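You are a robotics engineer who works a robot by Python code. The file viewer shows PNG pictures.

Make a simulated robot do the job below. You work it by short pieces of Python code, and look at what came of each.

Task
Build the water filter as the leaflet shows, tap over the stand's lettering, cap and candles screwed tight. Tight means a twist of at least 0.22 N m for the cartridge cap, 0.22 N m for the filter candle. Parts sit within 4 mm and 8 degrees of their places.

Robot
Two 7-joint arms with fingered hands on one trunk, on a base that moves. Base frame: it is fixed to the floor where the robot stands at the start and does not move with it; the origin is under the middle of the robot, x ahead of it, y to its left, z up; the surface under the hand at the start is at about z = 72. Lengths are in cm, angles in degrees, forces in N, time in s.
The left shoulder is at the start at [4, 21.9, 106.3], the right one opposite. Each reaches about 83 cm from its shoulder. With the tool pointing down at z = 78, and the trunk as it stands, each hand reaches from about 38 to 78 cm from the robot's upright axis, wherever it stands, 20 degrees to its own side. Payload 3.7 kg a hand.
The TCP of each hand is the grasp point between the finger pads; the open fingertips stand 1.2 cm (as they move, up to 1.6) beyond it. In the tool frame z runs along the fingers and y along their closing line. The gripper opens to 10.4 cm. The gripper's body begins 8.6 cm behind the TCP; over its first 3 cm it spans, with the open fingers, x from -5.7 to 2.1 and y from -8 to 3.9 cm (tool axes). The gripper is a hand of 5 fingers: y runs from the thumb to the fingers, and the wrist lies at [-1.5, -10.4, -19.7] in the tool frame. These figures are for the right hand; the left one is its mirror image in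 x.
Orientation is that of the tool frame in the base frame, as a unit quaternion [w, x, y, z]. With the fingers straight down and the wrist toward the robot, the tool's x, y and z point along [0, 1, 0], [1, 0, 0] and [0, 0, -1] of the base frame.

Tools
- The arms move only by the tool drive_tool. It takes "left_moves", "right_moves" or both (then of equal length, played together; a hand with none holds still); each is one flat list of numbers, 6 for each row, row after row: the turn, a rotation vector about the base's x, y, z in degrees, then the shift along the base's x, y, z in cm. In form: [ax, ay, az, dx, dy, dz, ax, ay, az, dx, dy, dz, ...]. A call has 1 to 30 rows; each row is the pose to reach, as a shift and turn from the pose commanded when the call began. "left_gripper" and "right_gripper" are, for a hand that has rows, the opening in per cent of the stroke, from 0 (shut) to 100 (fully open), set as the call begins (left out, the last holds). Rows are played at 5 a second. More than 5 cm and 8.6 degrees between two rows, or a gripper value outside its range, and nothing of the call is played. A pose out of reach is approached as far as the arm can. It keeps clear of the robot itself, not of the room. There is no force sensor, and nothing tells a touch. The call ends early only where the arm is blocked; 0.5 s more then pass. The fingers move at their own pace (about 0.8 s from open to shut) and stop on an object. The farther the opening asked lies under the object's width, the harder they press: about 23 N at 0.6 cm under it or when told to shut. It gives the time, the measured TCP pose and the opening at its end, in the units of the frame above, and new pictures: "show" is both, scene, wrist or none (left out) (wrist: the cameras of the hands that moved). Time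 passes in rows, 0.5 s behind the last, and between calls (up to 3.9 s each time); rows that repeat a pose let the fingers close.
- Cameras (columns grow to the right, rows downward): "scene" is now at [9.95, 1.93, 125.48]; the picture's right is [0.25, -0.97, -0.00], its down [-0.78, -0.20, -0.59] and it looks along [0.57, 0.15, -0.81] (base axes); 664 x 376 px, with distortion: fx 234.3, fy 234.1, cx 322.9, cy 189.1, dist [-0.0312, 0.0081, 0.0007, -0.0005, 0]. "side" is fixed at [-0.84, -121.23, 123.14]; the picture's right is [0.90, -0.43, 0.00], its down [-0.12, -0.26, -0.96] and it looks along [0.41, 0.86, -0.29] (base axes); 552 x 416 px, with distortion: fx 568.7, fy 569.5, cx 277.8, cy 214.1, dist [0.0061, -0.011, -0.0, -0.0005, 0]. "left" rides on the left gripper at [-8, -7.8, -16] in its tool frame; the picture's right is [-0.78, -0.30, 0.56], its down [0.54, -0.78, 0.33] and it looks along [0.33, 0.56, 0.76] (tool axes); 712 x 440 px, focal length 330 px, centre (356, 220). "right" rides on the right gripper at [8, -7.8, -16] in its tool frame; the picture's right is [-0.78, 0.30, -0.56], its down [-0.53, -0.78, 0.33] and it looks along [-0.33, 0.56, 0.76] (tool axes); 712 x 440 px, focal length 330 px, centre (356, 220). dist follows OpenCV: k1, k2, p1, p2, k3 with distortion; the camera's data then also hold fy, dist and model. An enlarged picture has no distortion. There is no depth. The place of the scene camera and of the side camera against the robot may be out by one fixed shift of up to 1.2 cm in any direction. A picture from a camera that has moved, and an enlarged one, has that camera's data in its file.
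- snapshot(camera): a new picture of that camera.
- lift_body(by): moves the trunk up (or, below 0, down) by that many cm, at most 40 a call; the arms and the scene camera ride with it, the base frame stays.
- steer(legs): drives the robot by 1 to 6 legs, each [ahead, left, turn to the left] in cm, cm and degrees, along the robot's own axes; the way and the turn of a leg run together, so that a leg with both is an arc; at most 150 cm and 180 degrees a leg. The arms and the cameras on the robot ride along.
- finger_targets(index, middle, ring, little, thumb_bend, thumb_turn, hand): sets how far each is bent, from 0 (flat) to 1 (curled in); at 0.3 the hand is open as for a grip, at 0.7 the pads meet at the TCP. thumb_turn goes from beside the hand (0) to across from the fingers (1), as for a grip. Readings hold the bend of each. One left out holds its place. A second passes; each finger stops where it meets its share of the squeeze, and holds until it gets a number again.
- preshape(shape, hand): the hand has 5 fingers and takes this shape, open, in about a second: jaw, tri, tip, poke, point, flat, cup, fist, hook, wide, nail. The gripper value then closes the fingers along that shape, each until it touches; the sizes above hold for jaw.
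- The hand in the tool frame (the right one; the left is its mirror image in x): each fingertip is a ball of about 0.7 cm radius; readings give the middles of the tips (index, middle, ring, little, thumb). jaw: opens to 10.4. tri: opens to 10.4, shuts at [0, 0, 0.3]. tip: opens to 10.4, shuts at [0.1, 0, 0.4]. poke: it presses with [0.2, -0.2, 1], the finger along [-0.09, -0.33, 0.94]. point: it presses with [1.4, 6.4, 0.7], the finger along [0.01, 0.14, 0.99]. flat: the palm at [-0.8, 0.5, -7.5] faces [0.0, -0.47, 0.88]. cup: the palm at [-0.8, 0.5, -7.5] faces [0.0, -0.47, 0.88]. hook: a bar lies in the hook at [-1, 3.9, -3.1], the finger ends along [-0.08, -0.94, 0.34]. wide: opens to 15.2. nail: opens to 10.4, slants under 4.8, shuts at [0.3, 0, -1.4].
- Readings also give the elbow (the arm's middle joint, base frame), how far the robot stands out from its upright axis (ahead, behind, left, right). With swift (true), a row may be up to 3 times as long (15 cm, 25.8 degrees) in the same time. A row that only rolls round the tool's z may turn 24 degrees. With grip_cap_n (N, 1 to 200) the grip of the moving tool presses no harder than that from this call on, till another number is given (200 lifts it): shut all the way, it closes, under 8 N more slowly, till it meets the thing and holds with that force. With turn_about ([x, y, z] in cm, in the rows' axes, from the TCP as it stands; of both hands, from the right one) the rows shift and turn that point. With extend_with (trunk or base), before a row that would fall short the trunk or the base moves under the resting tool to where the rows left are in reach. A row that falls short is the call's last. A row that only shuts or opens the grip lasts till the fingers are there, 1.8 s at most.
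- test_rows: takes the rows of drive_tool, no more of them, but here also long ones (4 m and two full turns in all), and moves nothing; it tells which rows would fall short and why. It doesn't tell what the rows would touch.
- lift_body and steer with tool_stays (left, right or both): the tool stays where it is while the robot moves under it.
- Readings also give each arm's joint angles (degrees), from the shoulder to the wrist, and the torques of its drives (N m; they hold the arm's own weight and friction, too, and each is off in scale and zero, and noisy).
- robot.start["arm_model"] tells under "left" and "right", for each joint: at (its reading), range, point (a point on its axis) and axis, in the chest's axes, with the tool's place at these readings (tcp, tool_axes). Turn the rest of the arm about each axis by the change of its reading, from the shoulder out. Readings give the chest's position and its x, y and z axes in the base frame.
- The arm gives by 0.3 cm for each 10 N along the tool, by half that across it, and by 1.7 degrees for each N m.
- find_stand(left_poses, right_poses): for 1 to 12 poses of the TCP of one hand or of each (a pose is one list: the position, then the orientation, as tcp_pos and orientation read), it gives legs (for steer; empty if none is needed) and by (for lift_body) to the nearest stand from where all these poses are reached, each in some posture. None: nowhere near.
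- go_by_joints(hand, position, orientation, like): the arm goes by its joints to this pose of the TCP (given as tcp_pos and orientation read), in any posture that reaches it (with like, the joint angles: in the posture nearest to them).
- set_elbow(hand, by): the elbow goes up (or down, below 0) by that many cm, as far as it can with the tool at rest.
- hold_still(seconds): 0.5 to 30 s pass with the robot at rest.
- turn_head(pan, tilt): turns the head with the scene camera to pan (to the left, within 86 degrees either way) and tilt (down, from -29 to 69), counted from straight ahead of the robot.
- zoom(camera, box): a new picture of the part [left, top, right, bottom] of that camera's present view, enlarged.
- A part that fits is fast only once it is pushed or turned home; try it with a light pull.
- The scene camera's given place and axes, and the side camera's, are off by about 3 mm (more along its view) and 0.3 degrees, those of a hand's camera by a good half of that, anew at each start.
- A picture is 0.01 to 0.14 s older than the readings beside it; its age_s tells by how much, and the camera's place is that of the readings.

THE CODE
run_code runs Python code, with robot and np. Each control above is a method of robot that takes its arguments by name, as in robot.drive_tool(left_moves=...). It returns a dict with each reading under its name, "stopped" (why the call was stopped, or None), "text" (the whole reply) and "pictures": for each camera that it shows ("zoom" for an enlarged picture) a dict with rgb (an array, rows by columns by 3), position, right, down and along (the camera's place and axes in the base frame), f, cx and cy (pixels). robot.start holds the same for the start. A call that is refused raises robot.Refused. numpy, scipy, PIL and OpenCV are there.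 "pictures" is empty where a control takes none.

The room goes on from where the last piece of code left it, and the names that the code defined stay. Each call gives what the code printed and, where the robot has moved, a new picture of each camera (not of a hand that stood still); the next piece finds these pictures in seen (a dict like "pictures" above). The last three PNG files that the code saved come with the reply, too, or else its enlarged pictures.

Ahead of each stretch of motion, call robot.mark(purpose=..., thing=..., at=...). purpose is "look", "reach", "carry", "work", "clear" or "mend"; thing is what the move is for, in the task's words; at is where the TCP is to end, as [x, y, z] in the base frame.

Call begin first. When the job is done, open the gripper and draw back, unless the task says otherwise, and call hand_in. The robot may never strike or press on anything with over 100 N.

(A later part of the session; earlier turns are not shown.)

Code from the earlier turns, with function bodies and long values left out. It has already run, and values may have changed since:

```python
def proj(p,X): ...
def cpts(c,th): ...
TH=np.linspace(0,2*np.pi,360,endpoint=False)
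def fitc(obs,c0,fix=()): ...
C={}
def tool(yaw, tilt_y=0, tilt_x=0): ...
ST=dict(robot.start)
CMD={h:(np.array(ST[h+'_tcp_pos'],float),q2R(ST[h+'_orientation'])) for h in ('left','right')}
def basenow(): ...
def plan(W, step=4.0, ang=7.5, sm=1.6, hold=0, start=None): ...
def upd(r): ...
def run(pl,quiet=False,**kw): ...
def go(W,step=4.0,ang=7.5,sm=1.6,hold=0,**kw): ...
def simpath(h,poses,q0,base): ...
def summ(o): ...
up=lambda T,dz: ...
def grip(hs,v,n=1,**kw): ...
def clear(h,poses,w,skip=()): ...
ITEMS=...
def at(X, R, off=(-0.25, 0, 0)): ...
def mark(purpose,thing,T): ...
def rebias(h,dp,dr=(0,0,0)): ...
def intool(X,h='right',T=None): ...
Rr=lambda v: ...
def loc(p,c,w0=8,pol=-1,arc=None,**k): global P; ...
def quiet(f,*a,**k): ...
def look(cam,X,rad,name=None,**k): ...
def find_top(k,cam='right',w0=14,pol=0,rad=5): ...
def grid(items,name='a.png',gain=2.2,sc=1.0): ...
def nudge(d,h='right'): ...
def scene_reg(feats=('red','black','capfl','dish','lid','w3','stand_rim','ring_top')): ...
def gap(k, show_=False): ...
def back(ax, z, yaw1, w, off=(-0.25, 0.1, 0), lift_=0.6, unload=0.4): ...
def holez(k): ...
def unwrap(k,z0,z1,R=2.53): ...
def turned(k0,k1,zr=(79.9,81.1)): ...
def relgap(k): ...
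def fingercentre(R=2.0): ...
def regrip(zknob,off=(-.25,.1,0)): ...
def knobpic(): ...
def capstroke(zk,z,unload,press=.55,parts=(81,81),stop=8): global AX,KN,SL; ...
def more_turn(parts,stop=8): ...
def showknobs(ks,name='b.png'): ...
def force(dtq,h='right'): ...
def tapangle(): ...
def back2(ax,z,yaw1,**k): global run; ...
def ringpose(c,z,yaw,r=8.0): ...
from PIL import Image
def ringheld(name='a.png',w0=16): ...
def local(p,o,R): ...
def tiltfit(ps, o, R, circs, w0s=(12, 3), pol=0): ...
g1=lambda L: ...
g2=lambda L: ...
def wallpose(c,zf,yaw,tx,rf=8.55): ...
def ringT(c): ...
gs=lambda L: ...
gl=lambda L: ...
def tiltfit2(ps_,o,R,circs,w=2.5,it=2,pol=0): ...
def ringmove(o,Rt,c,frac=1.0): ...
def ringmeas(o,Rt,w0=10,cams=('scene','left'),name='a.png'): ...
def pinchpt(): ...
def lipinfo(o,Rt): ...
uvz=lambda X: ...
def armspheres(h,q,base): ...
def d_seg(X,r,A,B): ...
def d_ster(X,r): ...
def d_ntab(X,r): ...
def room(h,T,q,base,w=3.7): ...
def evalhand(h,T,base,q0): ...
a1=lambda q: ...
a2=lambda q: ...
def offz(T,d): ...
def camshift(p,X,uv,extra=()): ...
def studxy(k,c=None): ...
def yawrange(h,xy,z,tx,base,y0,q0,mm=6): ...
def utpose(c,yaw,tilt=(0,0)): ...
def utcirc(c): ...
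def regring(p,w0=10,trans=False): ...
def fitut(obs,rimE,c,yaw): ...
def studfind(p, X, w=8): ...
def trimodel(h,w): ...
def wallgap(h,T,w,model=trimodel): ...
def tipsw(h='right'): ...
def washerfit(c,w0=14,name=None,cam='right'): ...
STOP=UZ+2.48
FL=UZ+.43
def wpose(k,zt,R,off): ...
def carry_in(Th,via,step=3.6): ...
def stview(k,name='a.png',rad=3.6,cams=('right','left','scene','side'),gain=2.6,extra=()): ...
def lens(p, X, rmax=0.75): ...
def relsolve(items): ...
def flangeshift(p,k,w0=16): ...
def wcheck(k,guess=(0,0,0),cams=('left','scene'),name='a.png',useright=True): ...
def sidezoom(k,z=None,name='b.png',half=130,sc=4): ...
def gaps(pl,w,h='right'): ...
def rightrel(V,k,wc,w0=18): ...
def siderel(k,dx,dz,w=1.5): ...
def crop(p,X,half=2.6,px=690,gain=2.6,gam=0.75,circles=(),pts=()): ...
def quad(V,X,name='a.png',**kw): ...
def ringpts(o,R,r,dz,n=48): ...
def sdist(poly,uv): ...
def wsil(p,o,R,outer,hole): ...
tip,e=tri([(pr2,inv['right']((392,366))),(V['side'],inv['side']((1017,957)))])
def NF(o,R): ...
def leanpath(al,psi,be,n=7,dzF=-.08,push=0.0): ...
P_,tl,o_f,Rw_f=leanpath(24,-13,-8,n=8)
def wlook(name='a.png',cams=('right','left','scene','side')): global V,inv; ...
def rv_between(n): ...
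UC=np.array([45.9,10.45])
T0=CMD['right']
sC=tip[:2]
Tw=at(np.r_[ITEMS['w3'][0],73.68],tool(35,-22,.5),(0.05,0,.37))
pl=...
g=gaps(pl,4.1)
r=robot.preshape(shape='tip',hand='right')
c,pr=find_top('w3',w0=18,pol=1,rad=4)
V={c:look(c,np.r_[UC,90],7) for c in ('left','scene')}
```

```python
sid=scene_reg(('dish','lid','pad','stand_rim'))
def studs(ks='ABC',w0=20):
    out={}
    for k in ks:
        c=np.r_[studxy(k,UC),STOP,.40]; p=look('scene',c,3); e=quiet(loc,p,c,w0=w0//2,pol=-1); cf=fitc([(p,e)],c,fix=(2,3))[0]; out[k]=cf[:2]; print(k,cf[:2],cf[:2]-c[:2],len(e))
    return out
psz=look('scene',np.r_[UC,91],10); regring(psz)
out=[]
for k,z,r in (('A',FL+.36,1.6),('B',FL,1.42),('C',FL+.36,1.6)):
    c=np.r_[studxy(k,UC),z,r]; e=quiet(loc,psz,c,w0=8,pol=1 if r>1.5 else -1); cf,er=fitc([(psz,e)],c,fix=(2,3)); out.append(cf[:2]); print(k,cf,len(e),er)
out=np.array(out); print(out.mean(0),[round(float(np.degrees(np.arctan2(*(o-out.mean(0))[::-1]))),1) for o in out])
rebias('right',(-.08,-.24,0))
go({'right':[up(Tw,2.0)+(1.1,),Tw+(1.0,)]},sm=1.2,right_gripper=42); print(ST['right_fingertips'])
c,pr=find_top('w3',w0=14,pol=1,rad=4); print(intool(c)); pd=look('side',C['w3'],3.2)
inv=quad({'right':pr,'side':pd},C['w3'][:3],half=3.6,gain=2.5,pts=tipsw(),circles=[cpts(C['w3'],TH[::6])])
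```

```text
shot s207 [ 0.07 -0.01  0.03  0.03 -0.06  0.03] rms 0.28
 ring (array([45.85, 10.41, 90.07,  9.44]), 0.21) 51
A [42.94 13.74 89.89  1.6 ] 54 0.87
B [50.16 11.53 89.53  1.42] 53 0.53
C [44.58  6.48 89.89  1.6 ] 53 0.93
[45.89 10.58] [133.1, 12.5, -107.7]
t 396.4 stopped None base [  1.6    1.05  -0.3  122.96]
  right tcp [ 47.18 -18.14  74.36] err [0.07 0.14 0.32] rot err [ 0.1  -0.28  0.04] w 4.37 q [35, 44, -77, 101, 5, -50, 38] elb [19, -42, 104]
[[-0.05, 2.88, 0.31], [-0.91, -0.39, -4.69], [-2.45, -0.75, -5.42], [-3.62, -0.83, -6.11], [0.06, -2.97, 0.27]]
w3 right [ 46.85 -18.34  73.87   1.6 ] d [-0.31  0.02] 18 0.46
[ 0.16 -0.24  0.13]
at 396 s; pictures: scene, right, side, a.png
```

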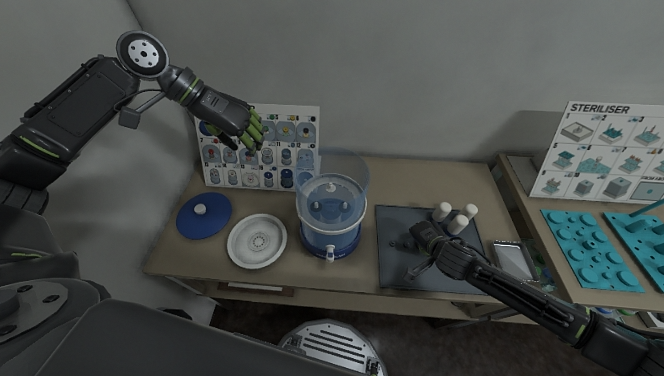

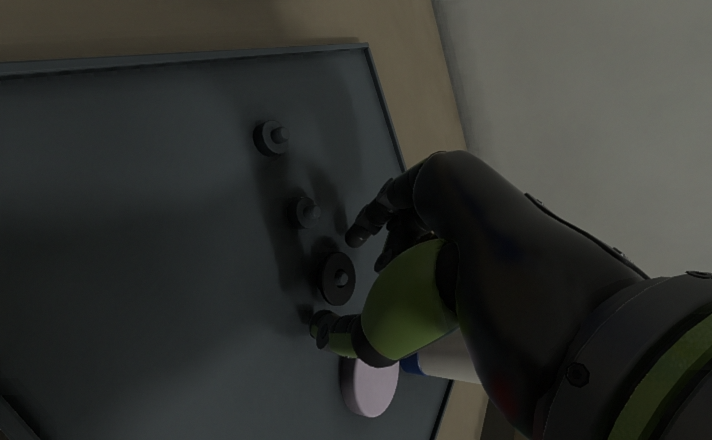

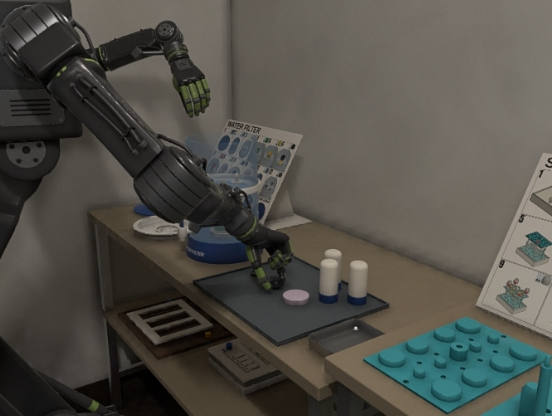

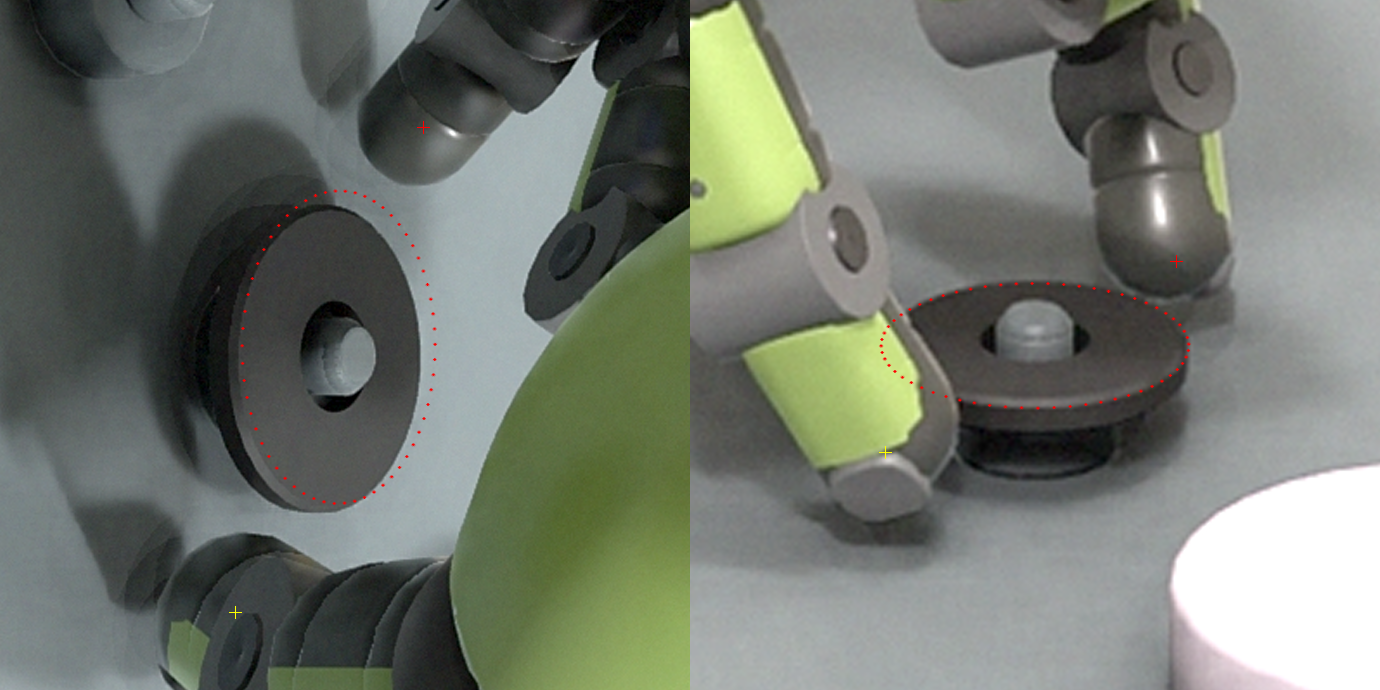

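```python
UC=np.array([45.89,10.57]); STA={'A':133.0,'B':12.6,'C':-107.5}
rebias('right',(.07,.14,.32)); Tw=at(np.r_[ITEMS['w3'][0],73.69],tool(35,-22,.5),(0.0,0,.32)); run({'right':[Tw]})
c,pr=find_top('w3',w0=14,pol=1,rad=4); print(intool(c)); pd=look('side',C['w3'],3.2)
inv=quad({'right':pr,'side':pd},C['w3'][:3],half=3.6,gain=2.5,pts=tipsw(),circles=[cpts(C['w3'],TH[::6])])
```

```text
t 396.9 stopped None base [  1.59   1.04  -0.3  122.96]
  right tcp [ 47.18 -18.26  73.8 ] err [ 0.09 -0.   -0.19] rot err [ 0.1  -0.28  0.04] w 4.37 q [35, 44, -77, 100, 4, -50, 38] elb [20, -42, 104]
w3 right [ 47.32 -18.43  73.87   1.6 ] d [ 0.16 -0.07] 33 0.28
[-0.2   0.09  0.21]
at 397 s; pictures: scene, right, side, a.png
```

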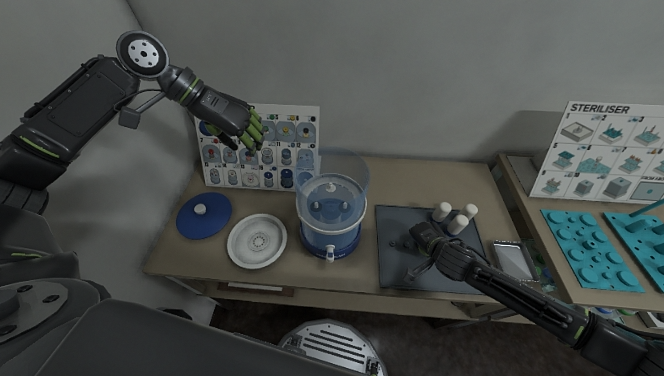

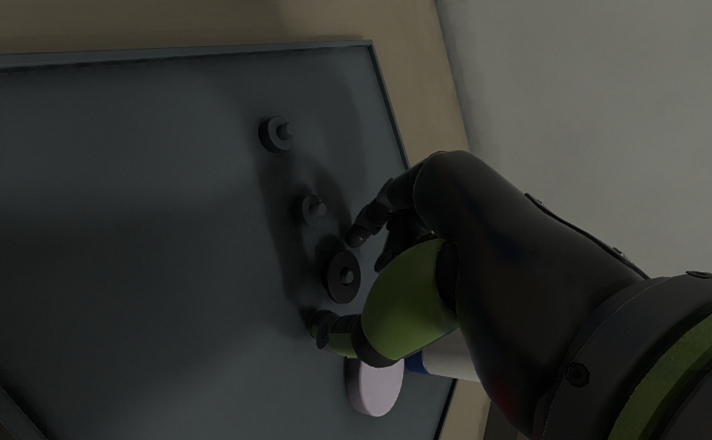

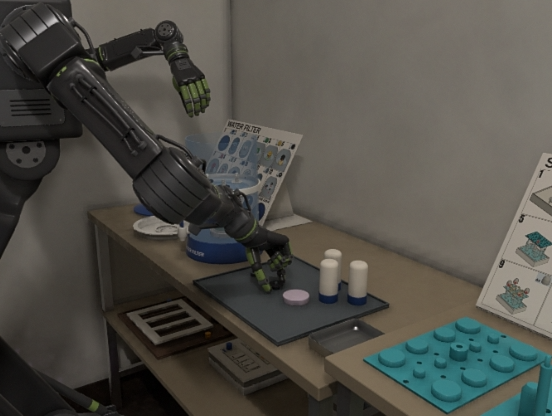

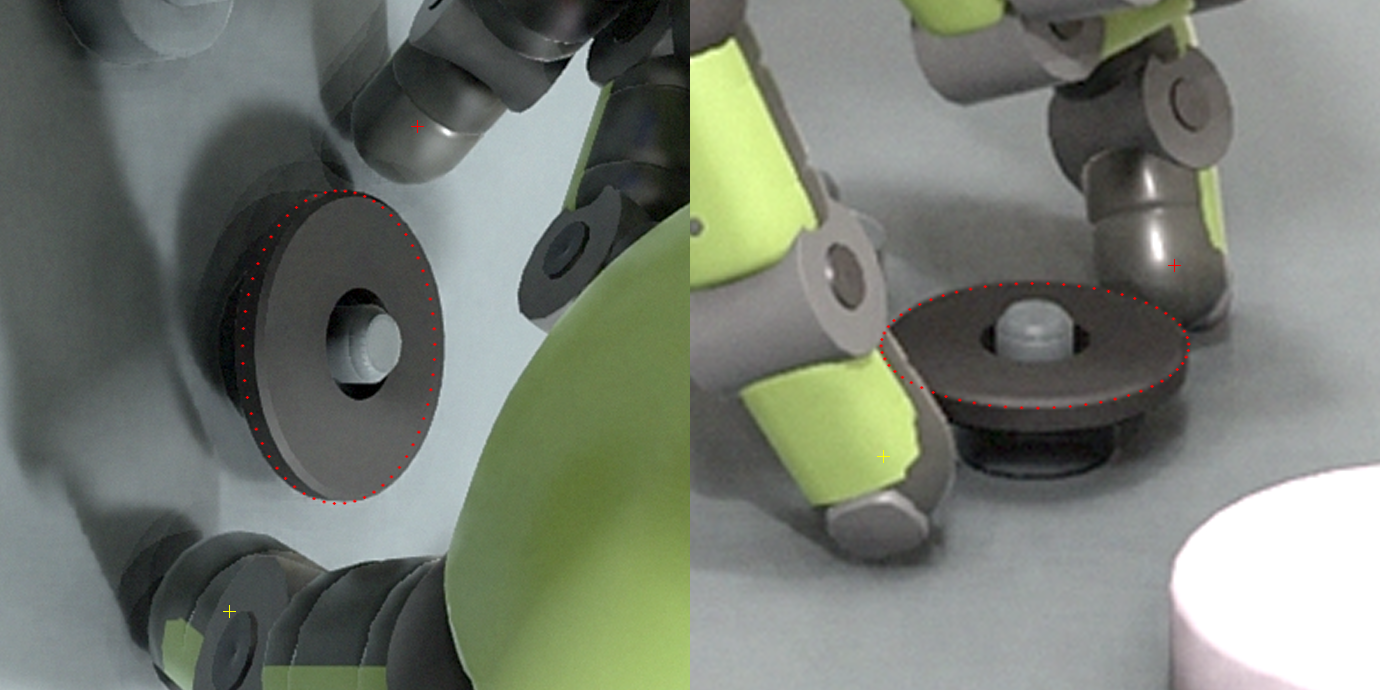

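```python
run({'right':[nudge((.075,-.11,0.02))]},quiet=True); grip(['right'],0,grip_cap_n=10)
cf,ch,pr=washerfit(C['w3']); pd=look('side',C['w3'],3.2)
inv=quad({'right':pr,'side':pd},C['w3'][:3],half=3.2,gain=2.5,pts=tipsw(),circles=[cpts(C['w3'],TH[::6])])
```

```text
t 398.3 stopped None base [  1.57   1.06  -0.3  122.96]
  right tcp [ 47.09 -18.46  73.89] err [-0.07 -0.09 -0.12] rot err [ 0.1  -0.28  0.04] w 3.2 q [35, 45, -77, 100, 4, -49, 38] elb [19, -42, 104]
  tips [[-0.06, 2.4, 0.44], [-0.91, -0.39, -4.69], [-2.45, -0.75, -5.42], [-3.62, -0.83, -6.11], [0.05, -2.27, 0.36]]
washer outer [ 47.45 -18.36  73.87   1.57] 24 0.37 hole [ 47.5  -18.35  73.87   0.58] 41 0.17 in tool [-0.11  0.29  0.19]
at 398 s; pictures: scene, right, side, a.png
```

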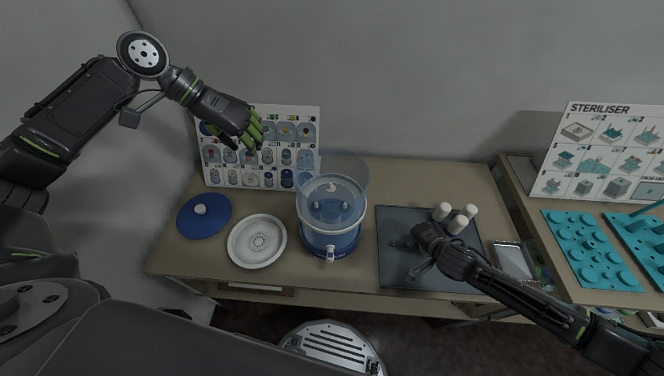

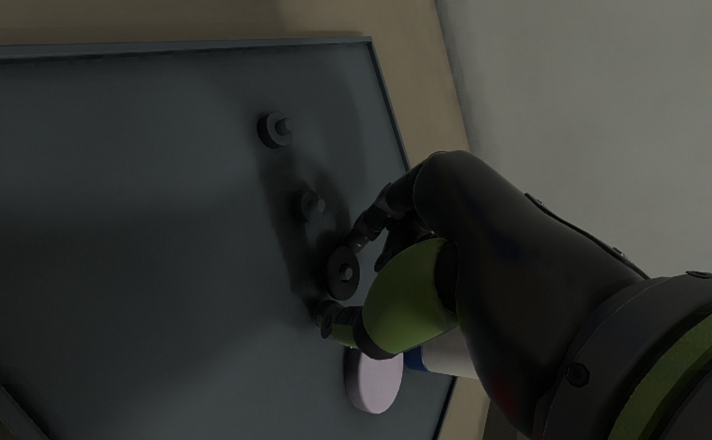

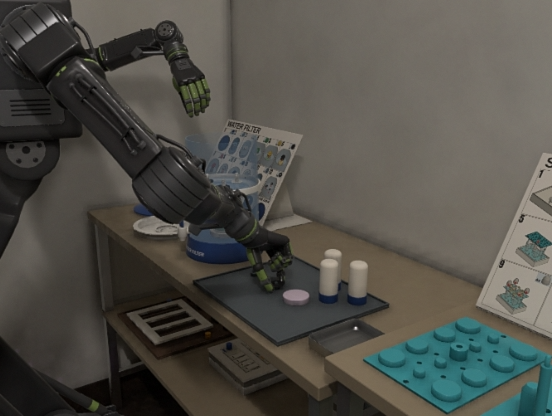

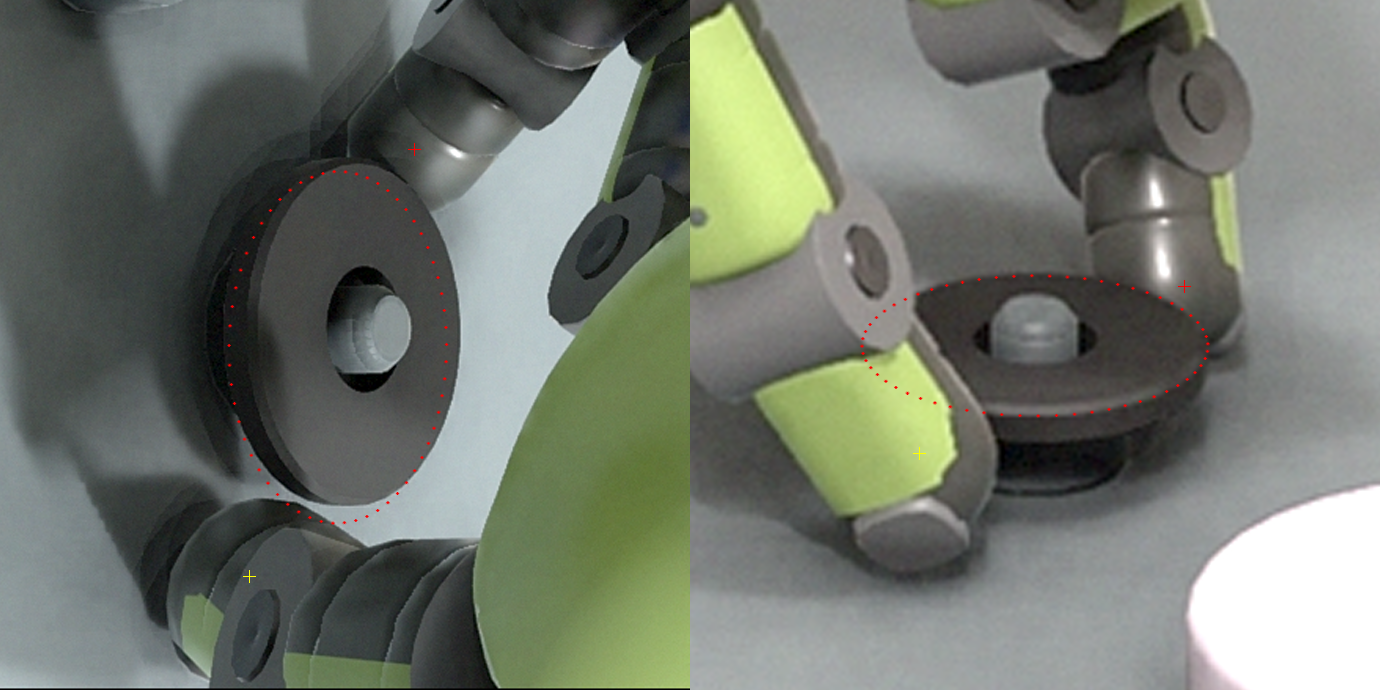

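```python
run({'right':[nudge((.05,.03,.15))]*2},right_gripper=0); print(ST['right_fingertips'])
cf,ch,pr=washerfit(C['w3']); pd=look('side',C['w3'],3.2)
inv=quad({'right':pr,'side':pd},C['w3'][:3],half=3.2,gain=2.5,pts=tipsw(),circles=[cpts(C['w3'],TH[::6])])
```

```text
t 399.2 stopped None base [  1.61   1.05  -0.3  122.96]
  right tcp [ 47.06 -18.47  73.92] err [-0.15 -0.13 -0.24] rot err [ 0.1  -0.28  0.04] w 2.52 q [35, 45, -77, 100, 4, -50, 38] elb [19, -42, 104]
[[-0.04, 2.0, 0.43], [-0.9, -0.47, -5.12], [-2.43, -0.68, -5.91], [-3.59, -0.83, -6.45], [-0.07, -2.02, 0.29]]
washer outer [ 49.84 -20.05  73.87   1.57] 19 16.46 hole [ 49.84 -20.04  73.87   0.57] 1 0.0 in tool [-2.59  1.19  1.35]
at 399 s; pictures: scene, right, side, a.png
```

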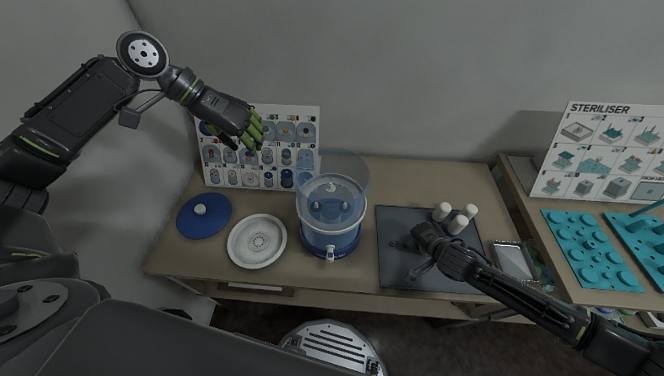

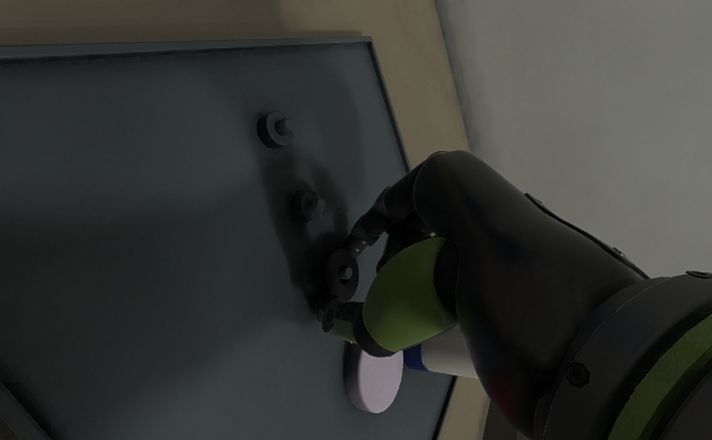

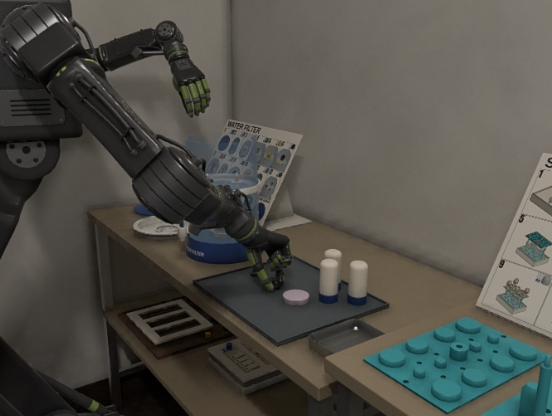

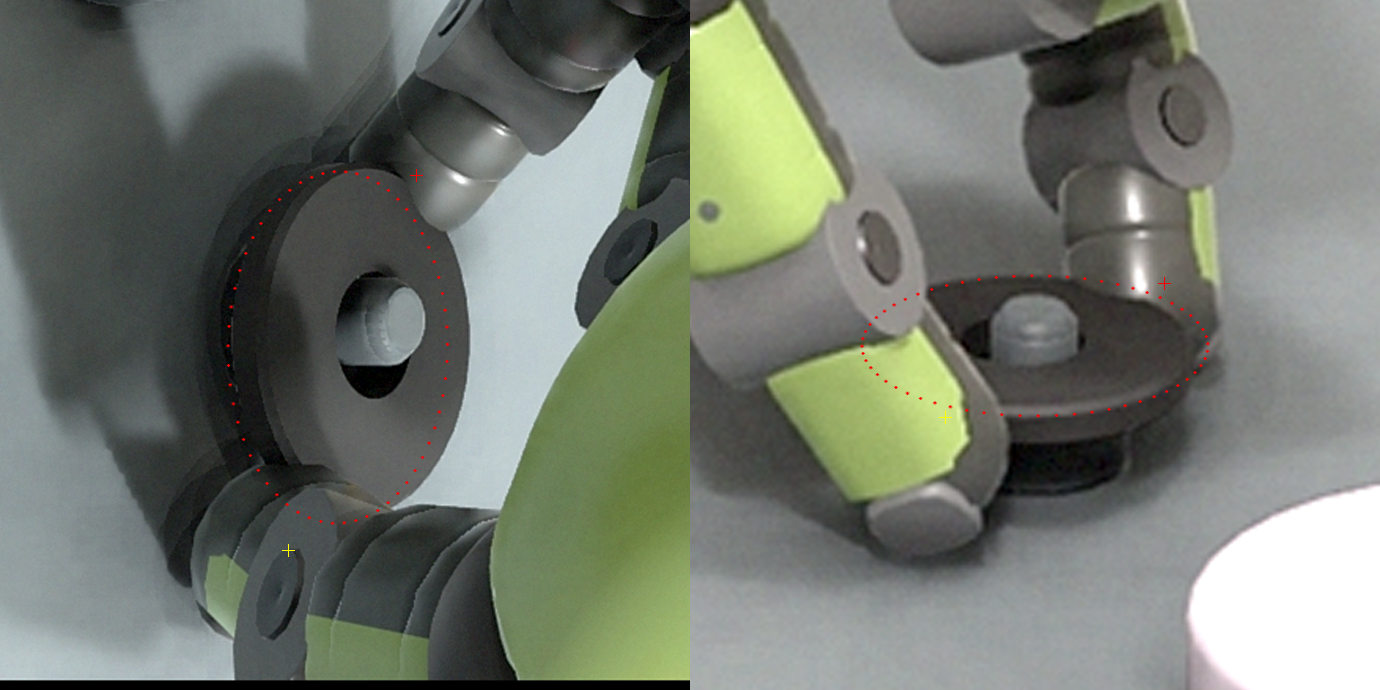

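```python
T0=CMD['right']; mark('carry','washer',at(np.r_[studxy('B',UC),90.4],tool(100,-22,1),(0,0,.37)))
go({'right':[up(T0,1.0)+(.5,),up(T0,2.5)+(1.2,)]},sm=1.2); print(ST['right_fingertips'])
c=CMD['right'][0]+CMD['right'][1]@np.array([-.1,.1,.2]); V={'right':look('right',c,3.2),'side':look('side',c,3.2)}
inv=quad(V,c,half=3.0,gain=2.5,pts=tipsw(),circles=[ringpts(c,np.eye(3),1.6,0),ringpts(c,np.eye(3),.57,0)])
```

```text
t 400.7 stopped None base [  1.59   1.04  -0.3  122.96]
  right tcp [ 47.13 -18.61  76.46] err [-0.08 -0.27 -0.2 ] rot err [ 0.1  -0.28  0.04] w 2.52 q [36, 47, -76, 105, 7, -52, 36] elb [19, -43, 105]
[[-0.04, 2.0, 0.43], [-0.87, -0.31, -5.57], [-2.56, -0.67, -6.29], [-3.69, -0.71, -6.92], [-0.07, -2.02, 0.29]]
at 401 s; pictures: scene, right, side, a.png
```

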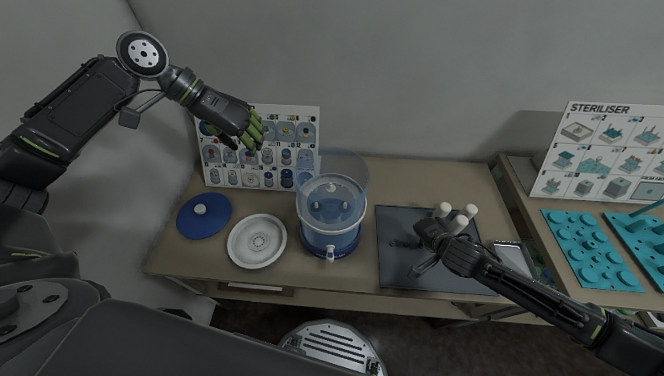

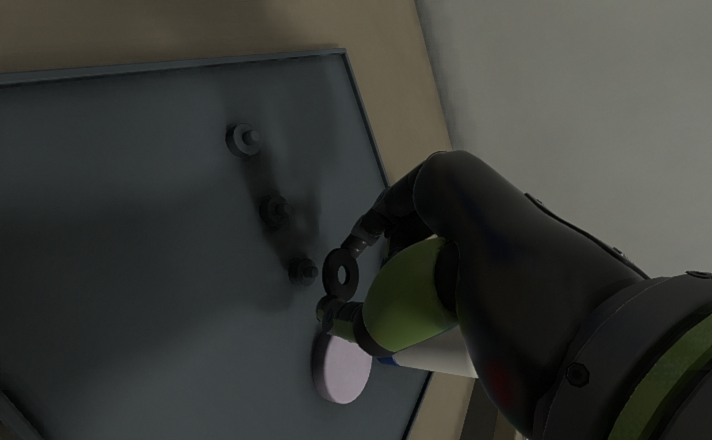

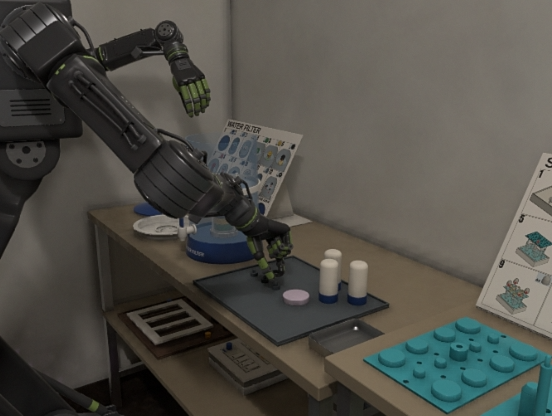

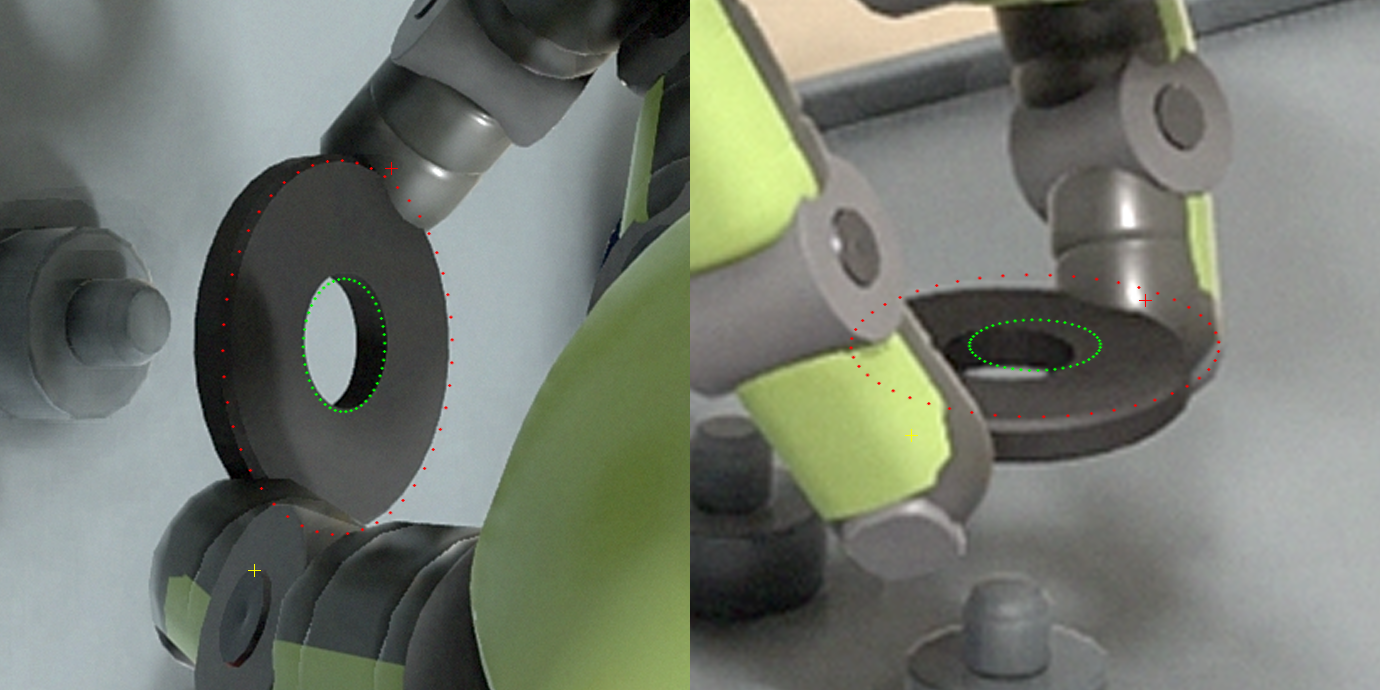

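```python
wo=np.array([0.0,0.0,0.0]); RB=tool(100,-22,1.5); T0=CMD['right']
print([round(min(wallgap('right',up(wpose('B',90.3,RB,wo),d),w)[0] for d in (0,1,2,4,6)),2) for w in (2.7,3.7)])
Th=wpose('B',STOP+.36+1.5,RB,wo)
pl=carry_in(Th,[(np.array([47.5,-16,91]),tool(62,-22,1)),(np.array([48.5,-6,104.3]),tool(90,-22,1))])
run(pl); print(ST['right_fingertips'])
V,wc=stview('B'); sidezoom('B',z=STOP+.6)
```

```text
[np.float64(0.89), np.float64(0.89)]
19 [13.9, 13.3, 12.8, 12.3, 11.6, 9.9, 8.2, 6.4, 5.6, 4.2, 2.1, 2.2, 2.1, 3.3, 2.3, 1.7, 1.3, 1.1, 1.1] err 0.00 margin 25 elbow 87..118 v -49..-31 z>105
t 405.0 stopped None base [  1.83   1.05  -0.3  122.68]
  right tcp [50.25 11.39 92.99] err [ 0.16 -0.12 -0.45] rot err [ 0.28  0.15 -0.18] w 2.43 q [72, 14, -85, 88, 72, -48, -34] elb [35, -27, 113]
[[0.03, 2.13, 0.39], [-0.87, -0.31, -5.57], [-2.53, -0.49, -6.43], [-3.6, -0.63, -6.87], [-0.07, -2.02, 0.29]]
px/cm 94.70625702477821
at 405 s; pictures: scene, right, side, a.png, b.png
```

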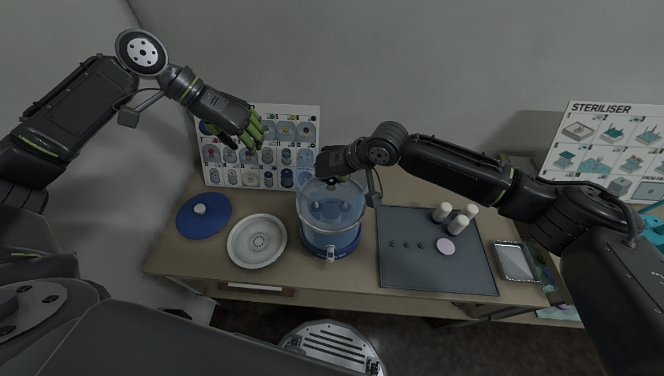

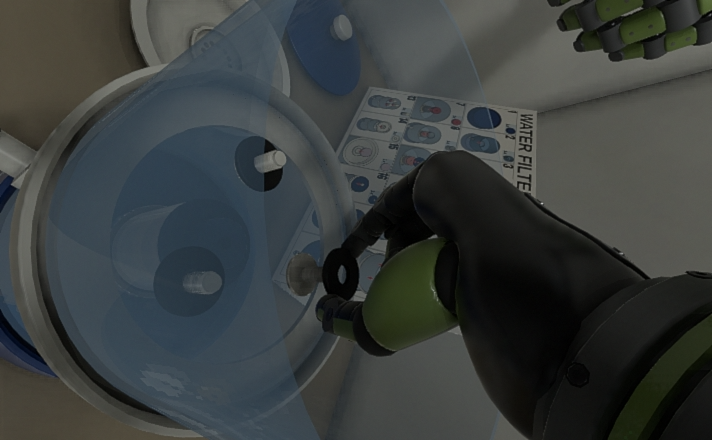

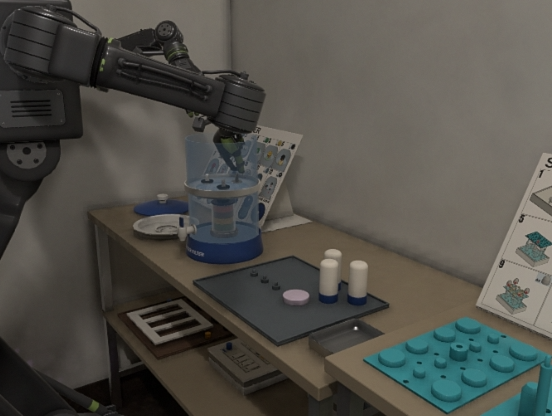

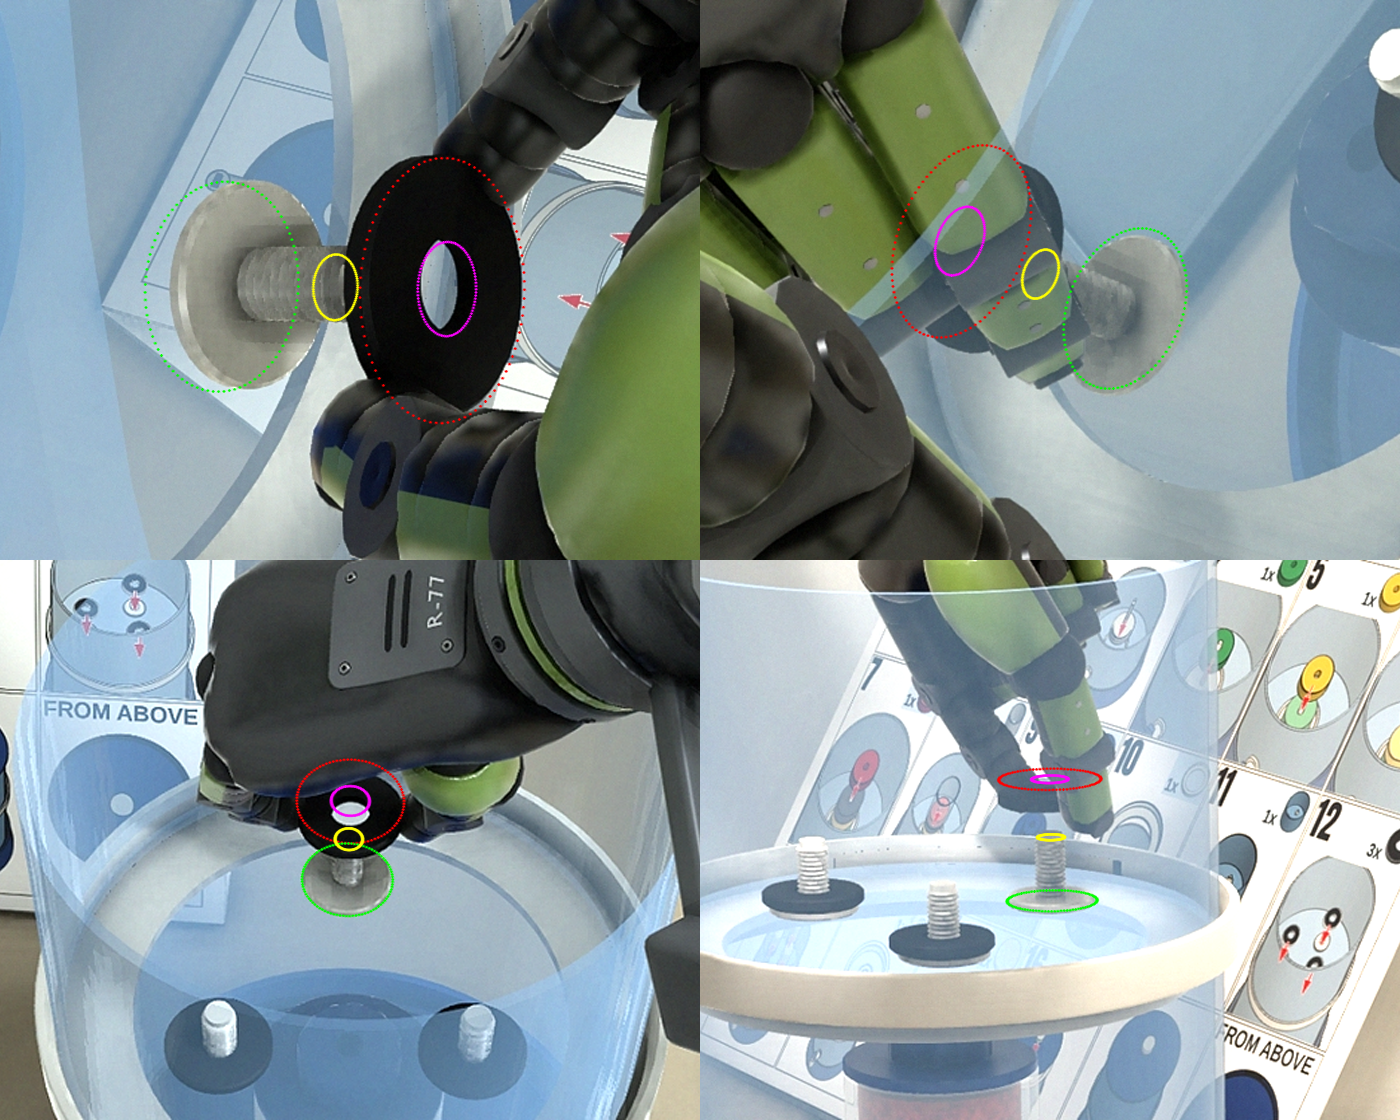

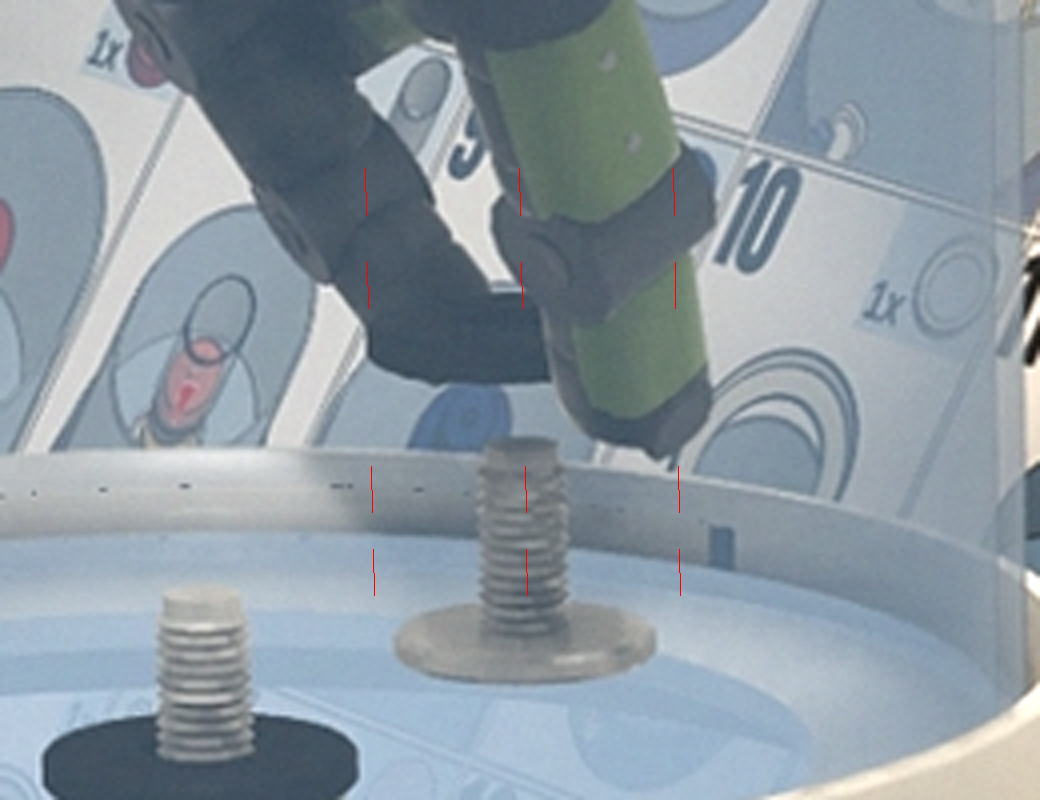

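```python
def scenerel(V,k,wc,g=(0,0,0)):
    p=V['scene']; wm=wc-[0,0,.18]; uv,a,m=lens(p,wm+g); d,dxy,n,er=flangeshift(p,k,8); print('scene lens',uv-proj(p,wm),round(a,2),'flange',d,n,er); return (p,wm,uv-d,1)
def rightrel2(V,k,wc,g=(0,0,0),w0=24):
    p=V['right']; wm=wc-[0,0,.18]; uv,a,m=lens(p,wm); d,dxy,n,er=flangeshift(p,k,w0); F=np.r_[studxy(k,UC),FL]; dw=uv-proj(p,wm); print('right lens',dw,round(a,2),'flange',d,n,er); return (p,F,proj(p,F)-d+dw*.9,1)
it=[scenerel(V,'B',wc,(0,0,-.5)),rightrel2(V,'B',wc),siderel('B',-.03,-.54)]
print(relsolve(it),relsolve(it[:2]),relsolve(it[1:]),relsolve(it[::2]))
Image.new('RGB',(8,8)).save('n.png')
```

```text
scene lens [0.37 6.26] 0.6 flange [ 0.   -1.82] 13 0.23
right lens [ 2.17 -3.3 ] 0.36 flange [23.67 -3.13] 13 0.39
(array([-0.04, -0.03, -0.52]), array([-0.01,  0.  , -0.02, -0.01,  0.01, -0.01])) (array([-0.04, -0.04, -0.5 ]), array([ 0.  , -0.01, -0.01, -0.  ])) (array([-0.03, -0.02, -0.53]), array([-0.01, -0.01,  0.01, -0.01])) (array([-0.04, -0.04, -0.53]), array([-0.  ,  0.01,  0.01, -0.  ]))
at 405 s; pictures: n.png
```

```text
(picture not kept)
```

```python
rebias('right',(-.04,-.03,-.52)); T1=wpose('B',STOP+.36+.2,RB,wo); go({'right':[T1+(.45,)]},sm=1.0)
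V,wc=stview('B',cams=('right','scene')); sidezoom('B')
p=V['scene']; c=np.r_[wc,1.6]; e=quiet(loc,p,c,w0=6,pol=1); print('scene washer',fitc([(p,e)],c,fix=(2,3))[0][:2]-wc[:2],len(e),flangeshift(p,'B',6)[1:], 'right flange',flangeshift(V['right'],'B',16))
```

```text
t 405.9 stopped None base [  1.83   1.06  -0.3  122.68]
  right tcp [50.11 11.45 92.42] err [ 0.02 -0.06  0.28] rot err [ 0.28  0.15 -0.18] w 2.43 q [71, 14, -86, 88, 71, -48, -34] elb [35, -27, 113]
px/cm 94.59265331422425
scene washer [-0.17  0.01] 27 (array([0.08, 0.03]), 7, 0.21) right flange (array([-1.38,  1.8 ]), array([-0.  , -0.04]), 9, 0.29)
at 406 s; pictures: scene, right, side, a.png, b.png
```

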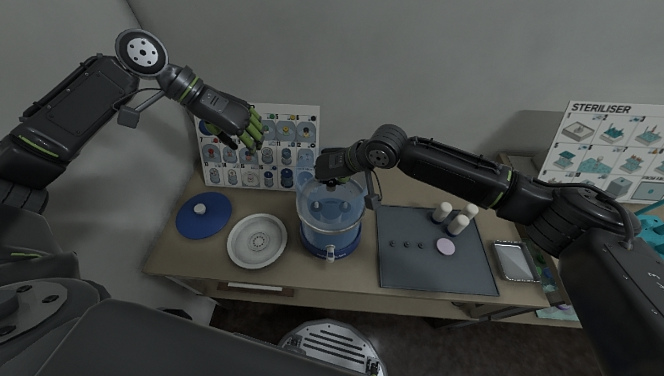

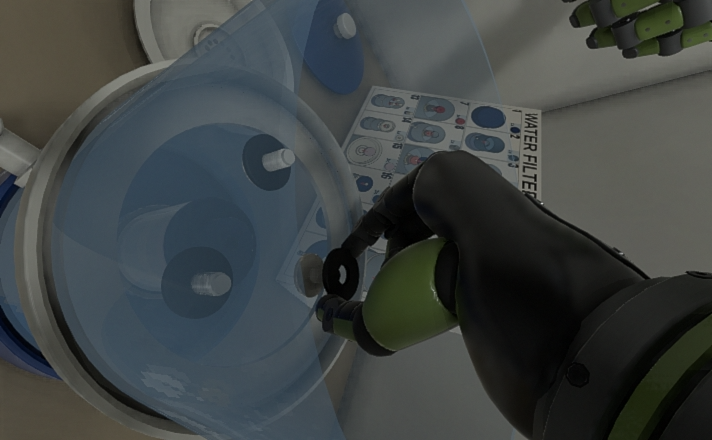

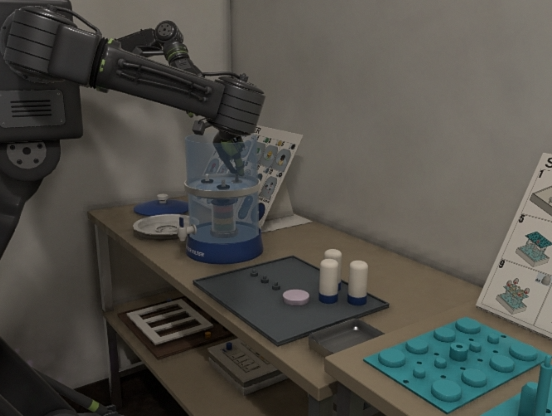

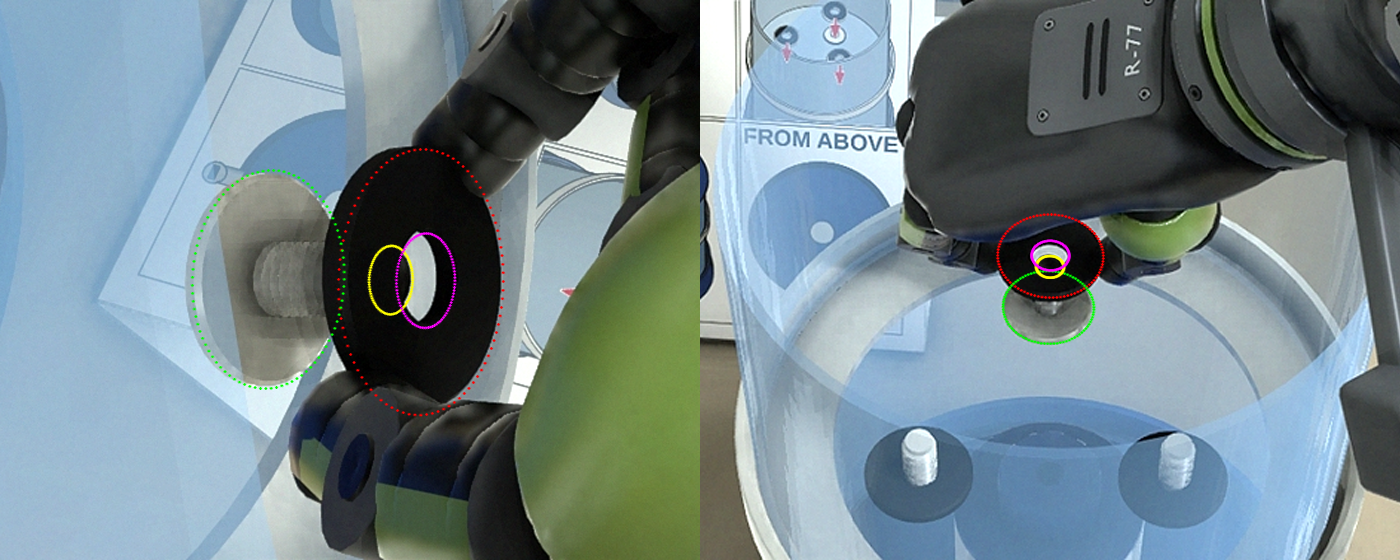

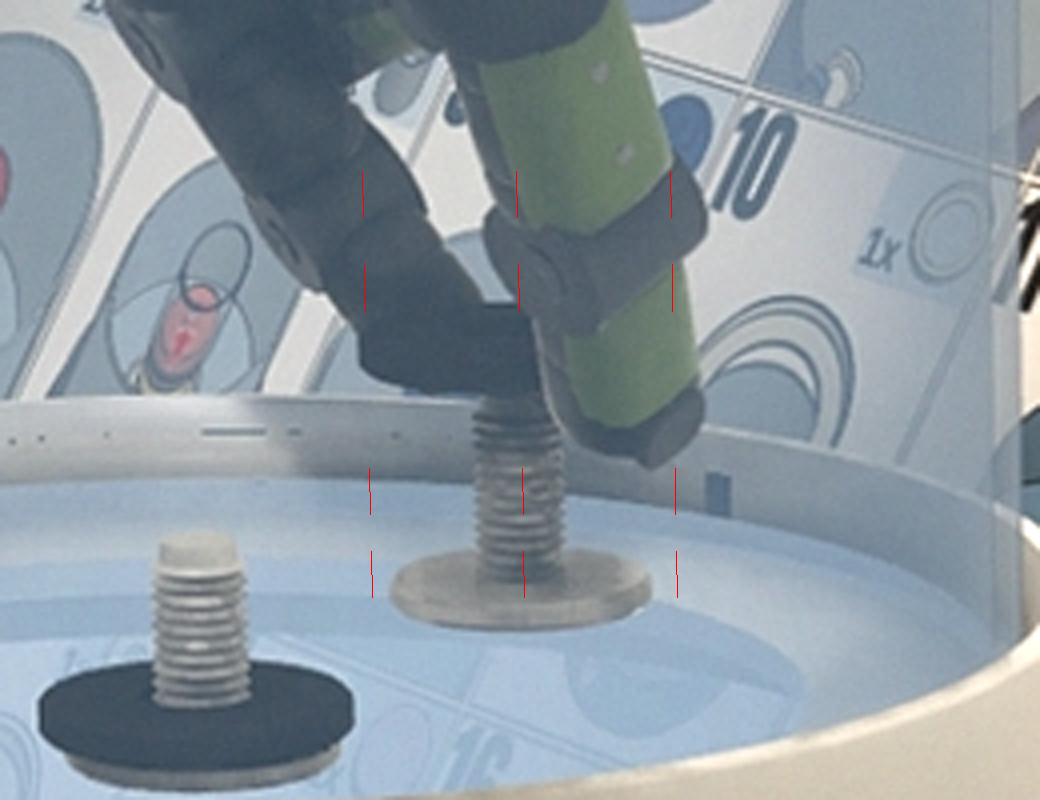

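```python
go({'right':[nudge((.03,-.07,-.58))+(.25,)]},sm=1.0); print(ST['right_fingertips'])
V,wc=stview('B',cams=('right','scene')); sidezoom('B')
```

```text
t 407.0 stopped None base [  1.83   1.06  -0.3  122.68]
  right tcp [50.07 11.48 91.84] err [-0.05  0.04  0.28] rot err [ 0.28  0.15 -0.18] w 2.75 q [70, 14, -86, 87, 71, -47, -34] elb [35, -27, 112]
[[0.03, 2.04, 0.46], [-0.87, -0.31, -5.57], [-2.47, -0.46, -6.33], [-3.6, -0.63, -6.87], [-0.08, -2.01, 0.31]]
px/cm 94.59265331422425
at 407 s; pictures: scene, right, side, a.png, b.png
```

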